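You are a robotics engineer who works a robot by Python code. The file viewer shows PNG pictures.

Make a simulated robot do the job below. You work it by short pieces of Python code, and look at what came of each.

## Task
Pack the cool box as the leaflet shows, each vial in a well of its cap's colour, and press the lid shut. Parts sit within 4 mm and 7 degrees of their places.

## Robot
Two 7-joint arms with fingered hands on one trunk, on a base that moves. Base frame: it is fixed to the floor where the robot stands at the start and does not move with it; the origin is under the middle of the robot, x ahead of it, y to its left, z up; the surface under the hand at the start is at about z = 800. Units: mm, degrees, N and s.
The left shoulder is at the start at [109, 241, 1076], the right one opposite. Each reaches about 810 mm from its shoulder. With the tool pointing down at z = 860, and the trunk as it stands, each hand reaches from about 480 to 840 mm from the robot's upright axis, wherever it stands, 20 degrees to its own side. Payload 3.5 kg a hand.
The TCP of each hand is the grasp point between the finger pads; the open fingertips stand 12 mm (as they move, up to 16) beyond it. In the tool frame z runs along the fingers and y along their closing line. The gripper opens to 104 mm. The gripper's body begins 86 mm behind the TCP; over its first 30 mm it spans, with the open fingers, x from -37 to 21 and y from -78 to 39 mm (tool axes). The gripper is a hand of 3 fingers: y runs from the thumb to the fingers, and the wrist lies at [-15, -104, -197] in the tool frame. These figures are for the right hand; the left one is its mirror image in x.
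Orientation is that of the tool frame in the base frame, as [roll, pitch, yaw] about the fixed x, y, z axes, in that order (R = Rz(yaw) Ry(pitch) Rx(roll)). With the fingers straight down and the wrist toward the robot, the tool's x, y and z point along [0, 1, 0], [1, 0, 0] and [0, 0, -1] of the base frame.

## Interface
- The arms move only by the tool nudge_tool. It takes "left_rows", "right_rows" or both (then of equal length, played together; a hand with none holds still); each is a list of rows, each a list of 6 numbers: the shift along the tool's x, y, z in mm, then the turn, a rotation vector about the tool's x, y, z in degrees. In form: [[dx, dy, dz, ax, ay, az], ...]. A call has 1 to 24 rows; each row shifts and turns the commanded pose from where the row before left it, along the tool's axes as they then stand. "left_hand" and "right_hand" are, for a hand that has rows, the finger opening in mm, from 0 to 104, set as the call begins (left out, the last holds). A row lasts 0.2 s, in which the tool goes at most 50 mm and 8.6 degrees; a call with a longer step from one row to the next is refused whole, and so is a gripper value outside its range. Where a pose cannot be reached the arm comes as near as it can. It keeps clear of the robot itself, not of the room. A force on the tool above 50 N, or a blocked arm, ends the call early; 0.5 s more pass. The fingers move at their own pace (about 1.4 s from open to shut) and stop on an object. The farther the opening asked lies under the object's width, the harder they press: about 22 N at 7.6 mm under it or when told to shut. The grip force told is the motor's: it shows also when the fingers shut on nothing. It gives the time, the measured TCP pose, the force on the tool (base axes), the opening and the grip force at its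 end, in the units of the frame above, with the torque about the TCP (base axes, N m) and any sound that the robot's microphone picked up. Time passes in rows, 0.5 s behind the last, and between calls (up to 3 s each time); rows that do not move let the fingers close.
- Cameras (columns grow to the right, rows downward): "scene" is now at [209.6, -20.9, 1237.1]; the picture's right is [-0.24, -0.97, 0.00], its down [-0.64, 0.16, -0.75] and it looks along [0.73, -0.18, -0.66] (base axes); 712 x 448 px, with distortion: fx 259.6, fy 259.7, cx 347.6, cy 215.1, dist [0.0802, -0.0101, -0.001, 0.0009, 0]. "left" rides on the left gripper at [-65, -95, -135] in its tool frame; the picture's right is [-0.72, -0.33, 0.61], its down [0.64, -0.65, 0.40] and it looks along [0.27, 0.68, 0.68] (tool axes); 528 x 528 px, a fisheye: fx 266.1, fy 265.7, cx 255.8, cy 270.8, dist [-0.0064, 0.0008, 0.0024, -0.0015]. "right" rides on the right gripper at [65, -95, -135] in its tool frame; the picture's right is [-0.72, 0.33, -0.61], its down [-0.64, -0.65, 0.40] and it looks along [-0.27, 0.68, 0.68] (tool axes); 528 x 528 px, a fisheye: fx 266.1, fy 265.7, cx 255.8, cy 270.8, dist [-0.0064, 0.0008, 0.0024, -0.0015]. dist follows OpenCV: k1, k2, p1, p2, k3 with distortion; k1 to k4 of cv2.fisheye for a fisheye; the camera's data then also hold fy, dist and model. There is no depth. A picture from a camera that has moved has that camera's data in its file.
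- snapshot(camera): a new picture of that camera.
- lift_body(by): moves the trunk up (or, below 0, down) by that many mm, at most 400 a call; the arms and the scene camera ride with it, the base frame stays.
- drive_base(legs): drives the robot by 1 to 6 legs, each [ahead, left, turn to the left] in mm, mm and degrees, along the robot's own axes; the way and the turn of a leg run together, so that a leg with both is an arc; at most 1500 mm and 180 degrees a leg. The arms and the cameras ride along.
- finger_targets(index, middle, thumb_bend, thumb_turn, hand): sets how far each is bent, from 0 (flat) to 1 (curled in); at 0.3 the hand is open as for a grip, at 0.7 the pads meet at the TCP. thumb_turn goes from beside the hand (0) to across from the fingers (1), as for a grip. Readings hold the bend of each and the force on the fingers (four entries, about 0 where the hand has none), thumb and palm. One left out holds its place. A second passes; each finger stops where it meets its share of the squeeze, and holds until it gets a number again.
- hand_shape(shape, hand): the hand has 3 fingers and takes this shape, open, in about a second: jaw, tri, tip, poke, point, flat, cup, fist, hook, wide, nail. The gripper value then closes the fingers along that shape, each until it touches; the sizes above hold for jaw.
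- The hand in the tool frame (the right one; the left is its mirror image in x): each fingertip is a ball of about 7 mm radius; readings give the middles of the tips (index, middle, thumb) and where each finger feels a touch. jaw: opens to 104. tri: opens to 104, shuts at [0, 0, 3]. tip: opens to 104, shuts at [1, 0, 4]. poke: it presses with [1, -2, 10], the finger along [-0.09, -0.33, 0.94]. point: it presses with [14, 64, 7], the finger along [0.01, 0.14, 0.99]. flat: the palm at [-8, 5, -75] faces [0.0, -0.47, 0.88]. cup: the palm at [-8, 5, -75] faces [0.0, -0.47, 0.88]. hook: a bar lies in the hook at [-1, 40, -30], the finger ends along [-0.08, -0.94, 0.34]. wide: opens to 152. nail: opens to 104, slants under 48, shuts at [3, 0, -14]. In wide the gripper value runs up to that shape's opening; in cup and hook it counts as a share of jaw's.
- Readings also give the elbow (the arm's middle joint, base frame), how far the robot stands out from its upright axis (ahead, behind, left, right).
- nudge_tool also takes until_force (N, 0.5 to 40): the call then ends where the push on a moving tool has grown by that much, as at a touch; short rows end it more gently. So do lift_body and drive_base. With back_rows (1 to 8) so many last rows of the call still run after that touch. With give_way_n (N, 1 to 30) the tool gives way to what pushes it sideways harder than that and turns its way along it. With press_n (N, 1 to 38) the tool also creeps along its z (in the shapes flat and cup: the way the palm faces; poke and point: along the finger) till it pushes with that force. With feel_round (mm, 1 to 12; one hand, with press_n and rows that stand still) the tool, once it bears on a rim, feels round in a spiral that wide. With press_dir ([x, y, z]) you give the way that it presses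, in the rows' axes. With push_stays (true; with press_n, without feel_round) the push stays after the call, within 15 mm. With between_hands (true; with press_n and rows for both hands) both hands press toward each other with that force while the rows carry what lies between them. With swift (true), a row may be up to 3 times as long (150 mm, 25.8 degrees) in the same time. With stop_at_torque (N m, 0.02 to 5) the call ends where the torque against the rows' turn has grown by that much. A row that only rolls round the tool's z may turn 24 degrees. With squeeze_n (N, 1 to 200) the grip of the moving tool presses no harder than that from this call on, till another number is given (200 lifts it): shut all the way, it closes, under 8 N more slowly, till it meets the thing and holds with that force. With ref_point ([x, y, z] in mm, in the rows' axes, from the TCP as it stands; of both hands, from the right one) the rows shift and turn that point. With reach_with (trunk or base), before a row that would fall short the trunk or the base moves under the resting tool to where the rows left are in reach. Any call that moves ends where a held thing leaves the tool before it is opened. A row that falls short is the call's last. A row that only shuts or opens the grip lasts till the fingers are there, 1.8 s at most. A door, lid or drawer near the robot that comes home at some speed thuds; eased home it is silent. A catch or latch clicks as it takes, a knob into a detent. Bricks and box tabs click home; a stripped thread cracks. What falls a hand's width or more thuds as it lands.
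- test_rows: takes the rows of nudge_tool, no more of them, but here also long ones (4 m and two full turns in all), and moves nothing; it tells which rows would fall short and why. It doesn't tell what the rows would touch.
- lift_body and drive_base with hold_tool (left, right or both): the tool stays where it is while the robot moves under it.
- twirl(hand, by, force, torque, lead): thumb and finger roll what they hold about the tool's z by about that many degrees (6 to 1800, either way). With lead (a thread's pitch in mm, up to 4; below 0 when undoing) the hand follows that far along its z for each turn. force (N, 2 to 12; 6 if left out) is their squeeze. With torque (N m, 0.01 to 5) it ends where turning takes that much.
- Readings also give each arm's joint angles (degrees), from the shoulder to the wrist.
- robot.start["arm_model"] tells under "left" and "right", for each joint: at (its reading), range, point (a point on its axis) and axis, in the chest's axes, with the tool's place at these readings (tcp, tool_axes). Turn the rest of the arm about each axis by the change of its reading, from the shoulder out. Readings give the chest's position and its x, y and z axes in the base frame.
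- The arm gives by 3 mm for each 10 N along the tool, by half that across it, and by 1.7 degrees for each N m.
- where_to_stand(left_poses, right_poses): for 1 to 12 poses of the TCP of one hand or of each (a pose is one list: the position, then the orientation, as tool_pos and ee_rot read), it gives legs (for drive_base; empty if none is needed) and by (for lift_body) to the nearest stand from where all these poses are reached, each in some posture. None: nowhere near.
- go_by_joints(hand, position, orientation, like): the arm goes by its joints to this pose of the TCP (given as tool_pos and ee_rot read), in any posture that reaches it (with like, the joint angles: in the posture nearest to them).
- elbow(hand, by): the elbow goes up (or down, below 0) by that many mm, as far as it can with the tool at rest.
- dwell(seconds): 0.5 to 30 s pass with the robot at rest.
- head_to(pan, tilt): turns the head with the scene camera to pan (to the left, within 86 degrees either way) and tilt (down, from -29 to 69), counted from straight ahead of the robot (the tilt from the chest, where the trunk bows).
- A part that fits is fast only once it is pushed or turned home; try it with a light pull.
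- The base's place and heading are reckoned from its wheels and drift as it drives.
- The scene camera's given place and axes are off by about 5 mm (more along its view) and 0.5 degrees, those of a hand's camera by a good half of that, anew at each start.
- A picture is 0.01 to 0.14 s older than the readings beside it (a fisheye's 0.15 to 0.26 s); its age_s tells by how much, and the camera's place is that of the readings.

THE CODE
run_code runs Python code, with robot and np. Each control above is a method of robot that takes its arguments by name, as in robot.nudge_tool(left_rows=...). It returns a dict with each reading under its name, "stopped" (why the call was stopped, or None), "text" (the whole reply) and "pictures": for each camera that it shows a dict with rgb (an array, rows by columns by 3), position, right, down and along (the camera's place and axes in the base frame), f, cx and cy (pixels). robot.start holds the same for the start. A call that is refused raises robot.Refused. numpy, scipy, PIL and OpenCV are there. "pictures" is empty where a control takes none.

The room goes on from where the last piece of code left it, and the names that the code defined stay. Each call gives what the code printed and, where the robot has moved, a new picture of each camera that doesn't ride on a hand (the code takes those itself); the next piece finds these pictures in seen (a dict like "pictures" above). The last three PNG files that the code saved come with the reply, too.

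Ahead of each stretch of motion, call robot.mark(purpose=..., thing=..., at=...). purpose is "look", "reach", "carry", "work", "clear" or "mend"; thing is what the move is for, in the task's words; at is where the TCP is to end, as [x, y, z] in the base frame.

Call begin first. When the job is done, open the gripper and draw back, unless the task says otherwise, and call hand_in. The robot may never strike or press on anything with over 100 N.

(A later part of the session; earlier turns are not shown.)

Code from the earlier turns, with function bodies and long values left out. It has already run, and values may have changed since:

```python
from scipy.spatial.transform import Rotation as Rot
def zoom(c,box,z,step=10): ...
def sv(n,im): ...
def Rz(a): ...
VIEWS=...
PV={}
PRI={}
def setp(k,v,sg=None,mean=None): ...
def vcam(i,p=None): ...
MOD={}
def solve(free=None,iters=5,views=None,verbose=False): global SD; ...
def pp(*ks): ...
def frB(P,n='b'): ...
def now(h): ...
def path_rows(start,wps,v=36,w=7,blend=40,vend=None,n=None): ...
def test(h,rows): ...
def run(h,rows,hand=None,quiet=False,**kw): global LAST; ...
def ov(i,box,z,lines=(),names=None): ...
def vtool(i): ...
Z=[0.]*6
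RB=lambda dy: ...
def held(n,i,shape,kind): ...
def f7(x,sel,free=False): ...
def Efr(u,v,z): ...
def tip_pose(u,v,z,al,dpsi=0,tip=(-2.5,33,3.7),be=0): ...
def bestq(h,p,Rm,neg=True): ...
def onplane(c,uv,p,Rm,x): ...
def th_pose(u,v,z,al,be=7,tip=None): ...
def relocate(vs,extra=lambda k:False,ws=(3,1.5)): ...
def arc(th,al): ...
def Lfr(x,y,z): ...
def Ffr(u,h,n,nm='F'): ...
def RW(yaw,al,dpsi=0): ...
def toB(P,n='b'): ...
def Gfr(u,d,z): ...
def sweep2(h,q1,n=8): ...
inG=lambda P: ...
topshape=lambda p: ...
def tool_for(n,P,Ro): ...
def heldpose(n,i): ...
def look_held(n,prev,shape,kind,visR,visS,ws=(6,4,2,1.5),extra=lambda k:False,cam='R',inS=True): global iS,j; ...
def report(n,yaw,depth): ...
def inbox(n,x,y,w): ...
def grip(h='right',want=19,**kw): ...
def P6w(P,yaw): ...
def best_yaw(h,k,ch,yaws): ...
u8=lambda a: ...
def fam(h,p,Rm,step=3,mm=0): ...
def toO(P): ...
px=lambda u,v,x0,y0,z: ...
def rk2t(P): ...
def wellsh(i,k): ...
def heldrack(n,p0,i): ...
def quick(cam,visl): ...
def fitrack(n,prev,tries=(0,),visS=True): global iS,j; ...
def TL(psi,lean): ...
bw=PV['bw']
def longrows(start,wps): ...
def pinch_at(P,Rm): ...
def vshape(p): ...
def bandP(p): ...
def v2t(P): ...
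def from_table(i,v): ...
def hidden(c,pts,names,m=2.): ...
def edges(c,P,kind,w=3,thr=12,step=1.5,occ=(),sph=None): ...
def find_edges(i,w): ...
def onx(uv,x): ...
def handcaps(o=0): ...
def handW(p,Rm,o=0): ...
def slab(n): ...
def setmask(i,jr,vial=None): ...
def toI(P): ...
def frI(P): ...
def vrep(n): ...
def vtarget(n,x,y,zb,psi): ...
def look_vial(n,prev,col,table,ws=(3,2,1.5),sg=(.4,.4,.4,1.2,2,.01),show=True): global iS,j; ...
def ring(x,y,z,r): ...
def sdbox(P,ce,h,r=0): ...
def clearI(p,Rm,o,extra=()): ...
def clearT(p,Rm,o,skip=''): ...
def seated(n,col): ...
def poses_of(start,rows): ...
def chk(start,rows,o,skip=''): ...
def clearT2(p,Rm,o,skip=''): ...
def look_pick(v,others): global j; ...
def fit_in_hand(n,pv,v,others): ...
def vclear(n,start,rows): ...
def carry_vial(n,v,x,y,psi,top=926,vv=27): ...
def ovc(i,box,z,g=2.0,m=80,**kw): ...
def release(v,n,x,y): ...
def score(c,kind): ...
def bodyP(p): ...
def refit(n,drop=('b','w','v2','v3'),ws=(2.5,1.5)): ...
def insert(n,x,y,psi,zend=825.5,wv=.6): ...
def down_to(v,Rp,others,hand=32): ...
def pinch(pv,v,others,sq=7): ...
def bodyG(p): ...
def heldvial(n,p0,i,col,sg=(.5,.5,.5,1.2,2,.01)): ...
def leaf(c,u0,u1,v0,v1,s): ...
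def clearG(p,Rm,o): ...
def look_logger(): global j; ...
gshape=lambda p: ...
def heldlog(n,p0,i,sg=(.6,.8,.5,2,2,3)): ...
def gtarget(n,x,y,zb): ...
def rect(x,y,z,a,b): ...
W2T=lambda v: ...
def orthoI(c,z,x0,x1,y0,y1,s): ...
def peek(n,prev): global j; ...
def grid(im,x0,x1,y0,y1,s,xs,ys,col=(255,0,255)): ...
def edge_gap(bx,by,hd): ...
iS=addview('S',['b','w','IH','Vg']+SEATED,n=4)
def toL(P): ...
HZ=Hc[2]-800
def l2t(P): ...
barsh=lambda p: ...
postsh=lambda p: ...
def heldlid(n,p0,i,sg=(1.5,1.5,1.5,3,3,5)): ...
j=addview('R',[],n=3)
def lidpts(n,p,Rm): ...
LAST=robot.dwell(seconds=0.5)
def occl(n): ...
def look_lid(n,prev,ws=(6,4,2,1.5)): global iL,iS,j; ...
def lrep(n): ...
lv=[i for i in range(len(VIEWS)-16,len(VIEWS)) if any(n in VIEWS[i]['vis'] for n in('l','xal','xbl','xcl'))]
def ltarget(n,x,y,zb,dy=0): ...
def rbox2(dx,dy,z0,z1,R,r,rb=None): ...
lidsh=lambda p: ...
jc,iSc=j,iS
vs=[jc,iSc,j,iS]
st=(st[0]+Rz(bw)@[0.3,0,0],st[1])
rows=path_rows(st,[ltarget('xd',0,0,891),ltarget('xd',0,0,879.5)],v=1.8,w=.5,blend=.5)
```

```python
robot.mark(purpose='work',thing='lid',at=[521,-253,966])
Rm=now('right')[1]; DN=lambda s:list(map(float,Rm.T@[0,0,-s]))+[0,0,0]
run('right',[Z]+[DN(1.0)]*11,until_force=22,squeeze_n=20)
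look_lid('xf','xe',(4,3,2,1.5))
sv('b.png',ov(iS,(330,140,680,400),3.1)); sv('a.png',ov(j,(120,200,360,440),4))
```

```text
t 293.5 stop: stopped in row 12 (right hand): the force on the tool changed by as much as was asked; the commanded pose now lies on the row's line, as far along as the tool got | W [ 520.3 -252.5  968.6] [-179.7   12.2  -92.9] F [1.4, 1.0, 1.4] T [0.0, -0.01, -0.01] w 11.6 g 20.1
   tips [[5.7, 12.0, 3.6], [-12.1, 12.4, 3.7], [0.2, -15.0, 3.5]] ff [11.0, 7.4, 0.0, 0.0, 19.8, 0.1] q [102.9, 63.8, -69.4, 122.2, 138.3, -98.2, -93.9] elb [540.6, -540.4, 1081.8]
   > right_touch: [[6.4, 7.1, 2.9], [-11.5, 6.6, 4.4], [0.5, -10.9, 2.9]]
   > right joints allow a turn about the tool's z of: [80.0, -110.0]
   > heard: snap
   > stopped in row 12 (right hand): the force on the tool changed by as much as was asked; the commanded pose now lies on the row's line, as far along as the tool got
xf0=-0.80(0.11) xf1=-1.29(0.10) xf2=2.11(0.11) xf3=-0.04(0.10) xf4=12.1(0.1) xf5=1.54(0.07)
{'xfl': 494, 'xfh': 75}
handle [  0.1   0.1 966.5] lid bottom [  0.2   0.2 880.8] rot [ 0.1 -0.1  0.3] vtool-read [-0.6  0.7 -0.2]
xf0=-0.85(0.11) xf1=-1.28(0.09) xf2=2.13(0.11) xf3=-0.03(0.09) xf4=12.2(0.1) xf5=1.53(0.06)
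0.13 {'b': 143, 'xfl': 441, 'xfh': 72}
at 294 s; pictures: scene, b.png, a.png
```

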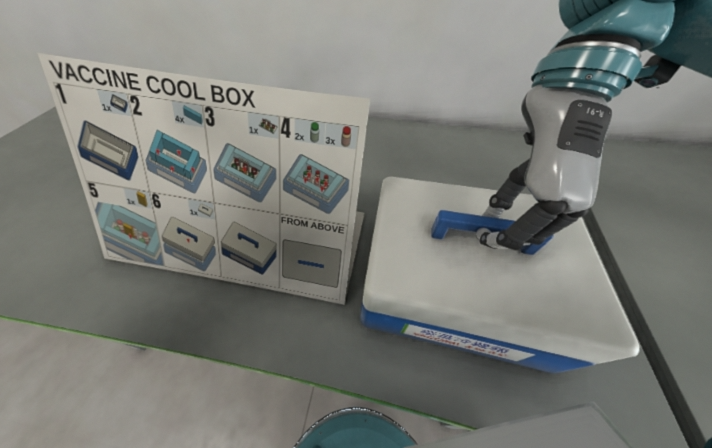

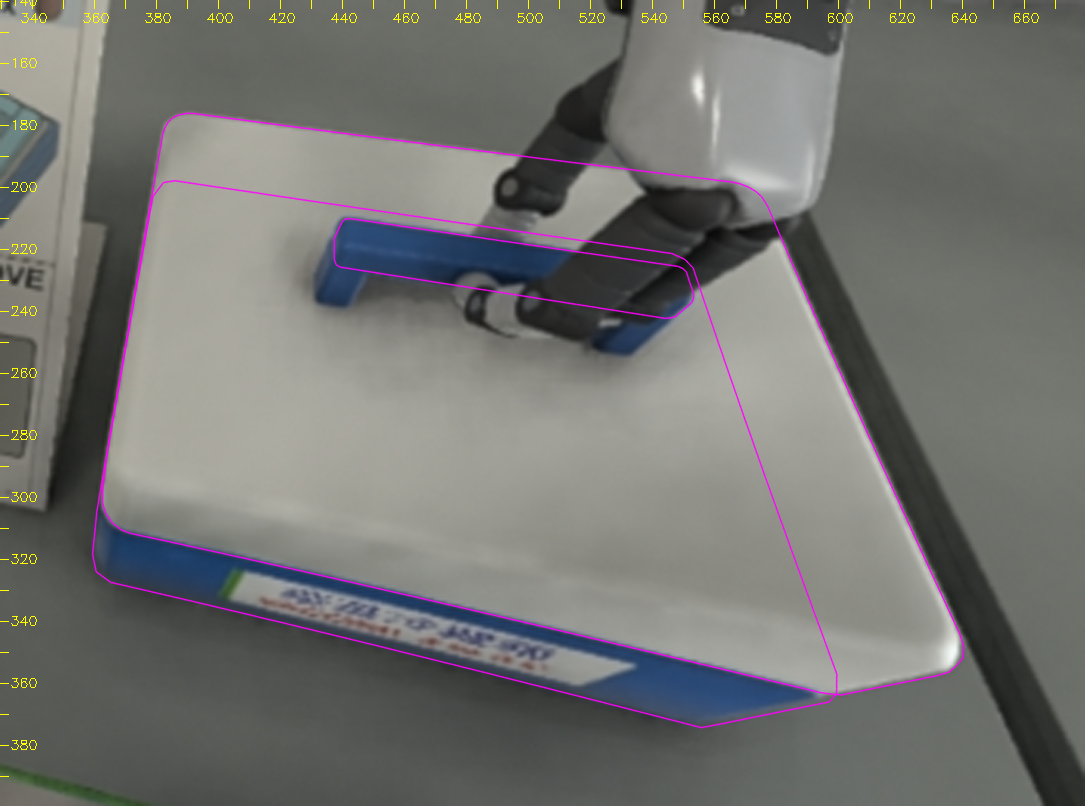

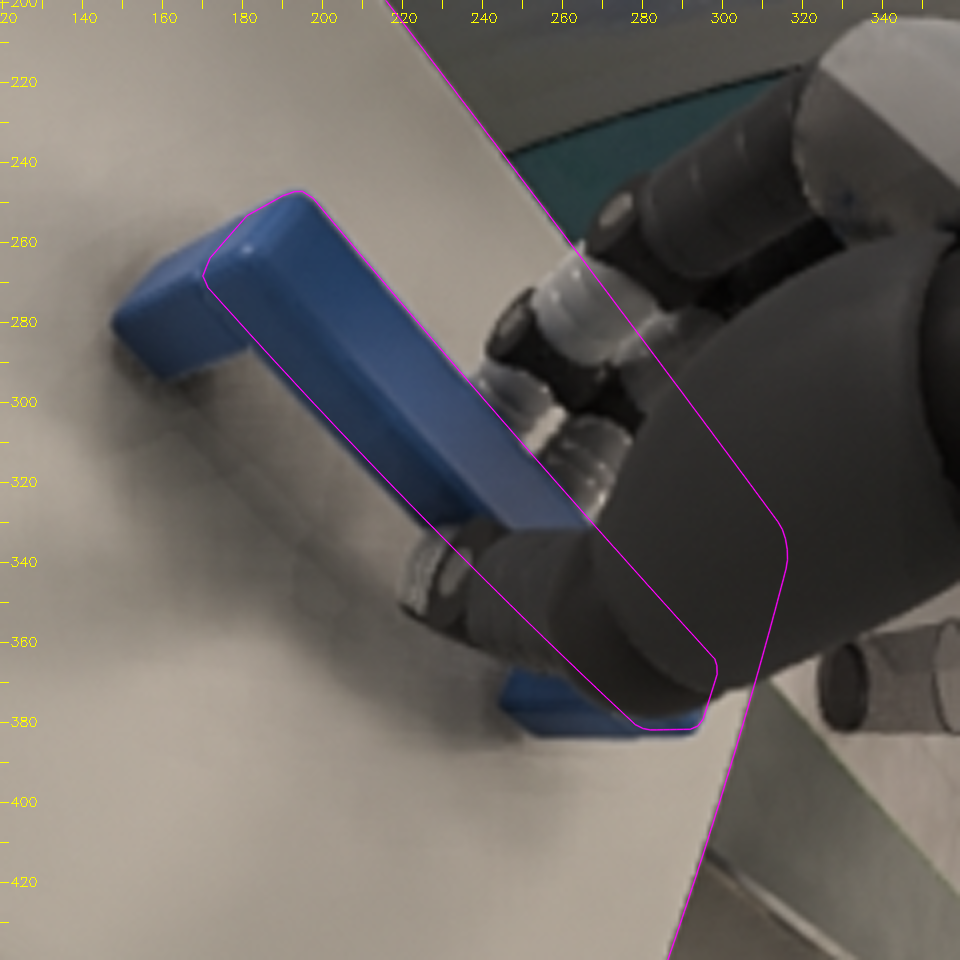

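```python
print(now('right'))
print(Rm)
```

```text
(array([ 520.3, -252.5,  968.6]), array([[-0. , -1. ,  0. ],
       [-1. ,  0.1,  0.2],
       [-0.2, -0. , -1. ]]))
[[-0.  -1.   0. ]
 [-1.   0.   0.2]
 [-0.2 -0.  -1. ]]
at 294 s; pictures: none, as the robot has not moved
```

```python
Rm=now('right')[1]
rows=[DN(-0.7)]*6+[[0]*6]*2
print(LAST['right_wrist_force'])
if test('right',rows):
    robot.mark(purpose='work',thing='lid',at=[520.3,-252.5,971.0])
    r=run('right',rows,until_force=7)
```

```text
[1.4, 1.0, 1.4]
8 rows: every row is in reach
t 295.2 stop: None | W [ 519.6 -251.7  968.3] [-179.7   11.8  -92.8] F [-0.8, 1.0, -5.8] T [0.03, 0.03, -0.02] w 11.7 g 19.7
   tips [[5.7, 12.0, 3.6], [-12.1, 12.4, 3.7], [0.2, -15.0, 3.5]] ff [11.2, 7.4, 0.0, 0.1, 18.0, 0.0] q [103.0, 63.4, -69.4, 122.1, 138.3, -98.6, -93.4] elb [542.9, -540.6, 1077.3]
   > right_touch: [[7.2, 8.3, 2.9], [-11.2, 7.3, 3.4], [0.0, -10.6, 3.3]]
   > right joints allow a turn about the tool's z of: [80.0, -110.0]
at 295 s; pictures: scene
```

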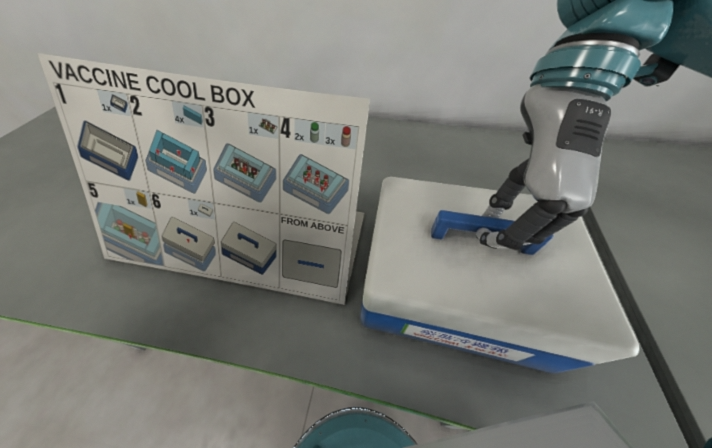

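```python
p,Rn=now('right')
for tgt in ([540,-340,1060],[560,-380,1050],[520,-340,1060],[530,-320,1070]):
  for ps,le in ((267,12),(267,25),(255,25),(280,25)):
    try:
        R2=TL(ps,le)
    except Exception as e:
        print(e); break
    rows=path_rows((p,Rn),[(p+[0,-8,45],Rn),(np.array(tgt,float),R2)],30,6,25)
    print(tgt,ps,le,np.round(np.degrees(Rot.from_matrix(R2@Rn.T).magnitude()),1),end=' ')
    test('right',[[0]*6]*2+rows)
```

```text
[540, -340, 1060] 267 12 0.4 9 rows: every row is in reach
[540, -340, 1060] 267 25 13.2 9 rows: every row is in reach
[540, -340, 1060] 255 25 17.9 9 rows: every row is in reach
[540, -340, 1060] 280 25 18.4 9 rows: every row is in reach
[560, -380, 1050] 267 12 0.4 10 rows: right hand would fall short: row 10 (row 10: joint 1, 6 at its end (1 is at the shoulder); short by 5.0 mm and 0.0 degrees; another posture of the arm reaches the last pose; with reach_with the robot looks for a place from which the rows are in reach)
[560, -380, 1050] 267 25 13.2 10 rows: every row is in reach
[560, -380, 1050] 255 25 17.9 10 rows: every row is in reach
[560, -380, 1050] 280 25 18.4 10 rows: right hand would fall short: row 9, 10 (row 9: joint 1, 6 at its end (1 is at the shoulder); short by 8.0 mm and 1.0 degrees; another posture of the arm reaches the last pose; with reach_with the robot looks for a place from which the rows are in reach)
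[520, -340, 1060] 267 12 0.4 9 rows: every row is in reach
[520, -340, 1060] 267 25 13.2 9 rows: every row is in reach
[520, -340, 1060] 255 25 17.9 9 rows: every row is in reach
[520, -340, 1060] 280 25 18.4 9 rows: every row is in reach
[530, -320, 1070] 267 12 0.4 9 rows: every row is in reach
[530, -320, 1070] 267 25 13.2 9 rows: every row is in reach
[530, -320, 1070] 255 25 17.9 9 rows: every row is in reach
[530, -320, 1070] 280 25 18.4 9 rows: every row is in reach
at 295 s; pictures: scene
```

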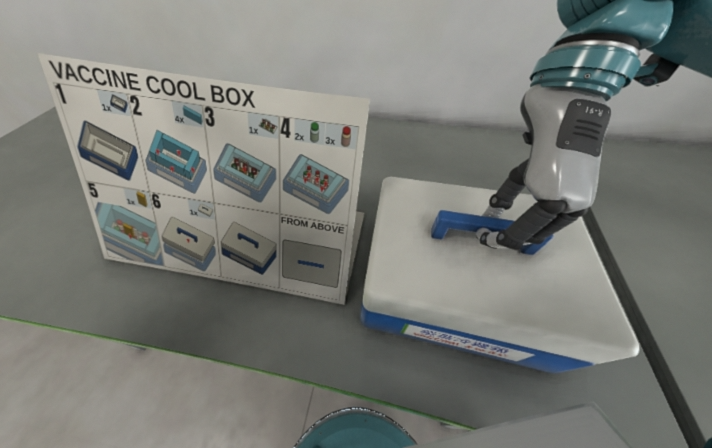

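```python
p,Rn=now('right')
tgt=np.array([530,-340,1070.])
rows=[DN(1.5),[0]*6,[0]*6]+path_rows((p,Rn),[(p+[0,-8,45],Rn),(tgt,TL(267,22))],30,6,25)
if test('right',rows):
    robot.mark(purpose='clear',thing='lid',at=list(map(float,tgt)))
    r=run('right',rows,hand=50)
    s=robot.snapshot(camera='scene')['pictures']['scene']['rgb']
    import cv2
    sv('a.png',cv2.resize(s[120:420,320:680],None,fx=3,fy=3,interpolation=cv2.INTER_CUBIC))
    sv('b.png',robot.snapshot(camera='right')['pictures']['right']['rgb'])
    sv('c.png',robot.snapshot(camera='left')['pictures']['left']['rgb'])
```

```text
10 rows: every row is in reach
t 297.7 stop: None | W [ 529.9 -341.5 1070.8] [179.7  21.9 -93.2] F [-0.1, 0.3, 0.2] T [0.0, 0.0, -0.02] w 48.9 g 0.0
   tips [[6.4, 31.8, 4.0], [-11.5, 31.8, 4.1], [-0.2, -33.6, 2.7]] ff [0.0, 0.0, 0.0, 0.0, 0.0, 0.0] q [108.6, 75.9, -57.0, 110.8, 154.2, -115.3, -100.2] elb [490.0, -588.7, 1099.7]
   > right joints allow a turn about the tool's z of: [150.0, 0.0]
at 298 s; pictures: scene, a.png, b.png, c.png
```

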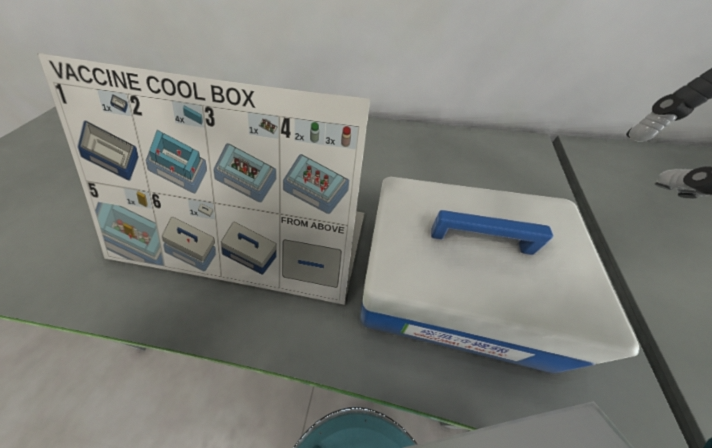

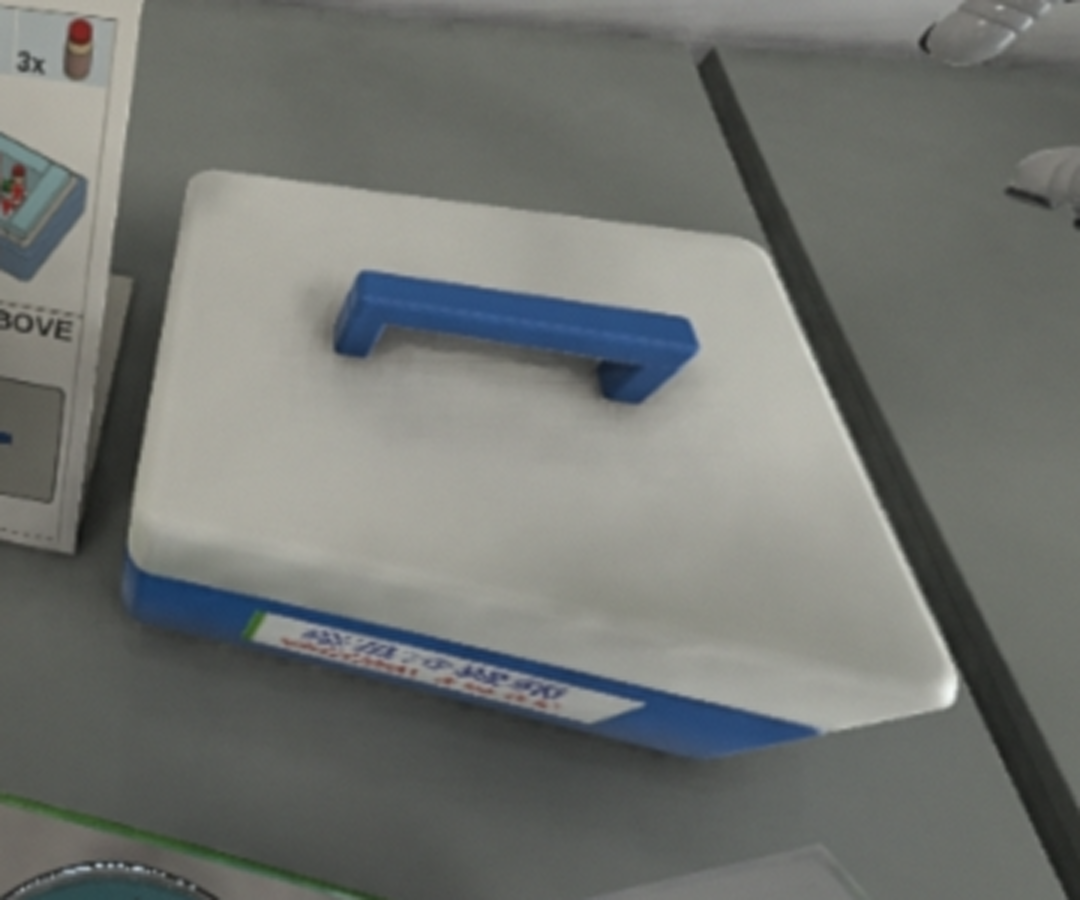

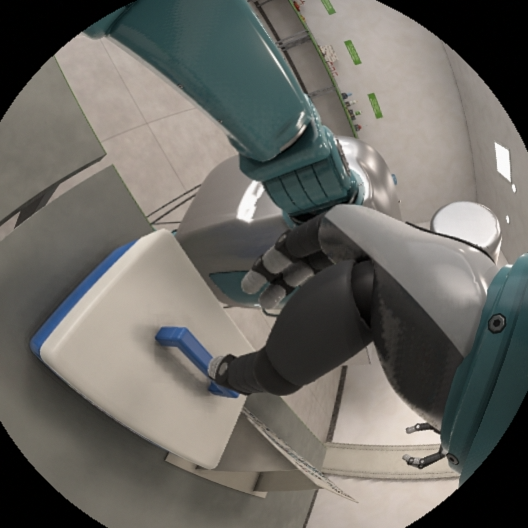

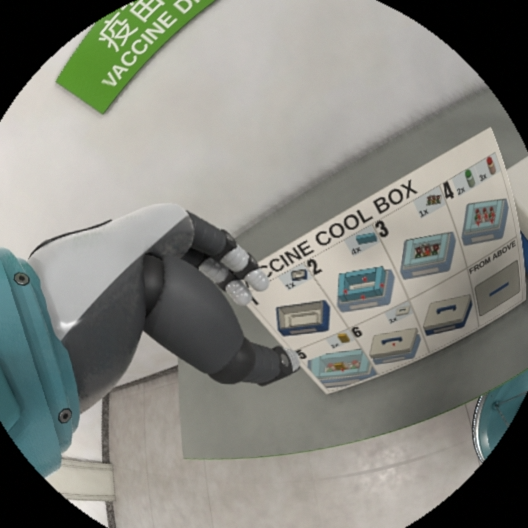

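Request:
hand_in()

```text
Handed in.
```

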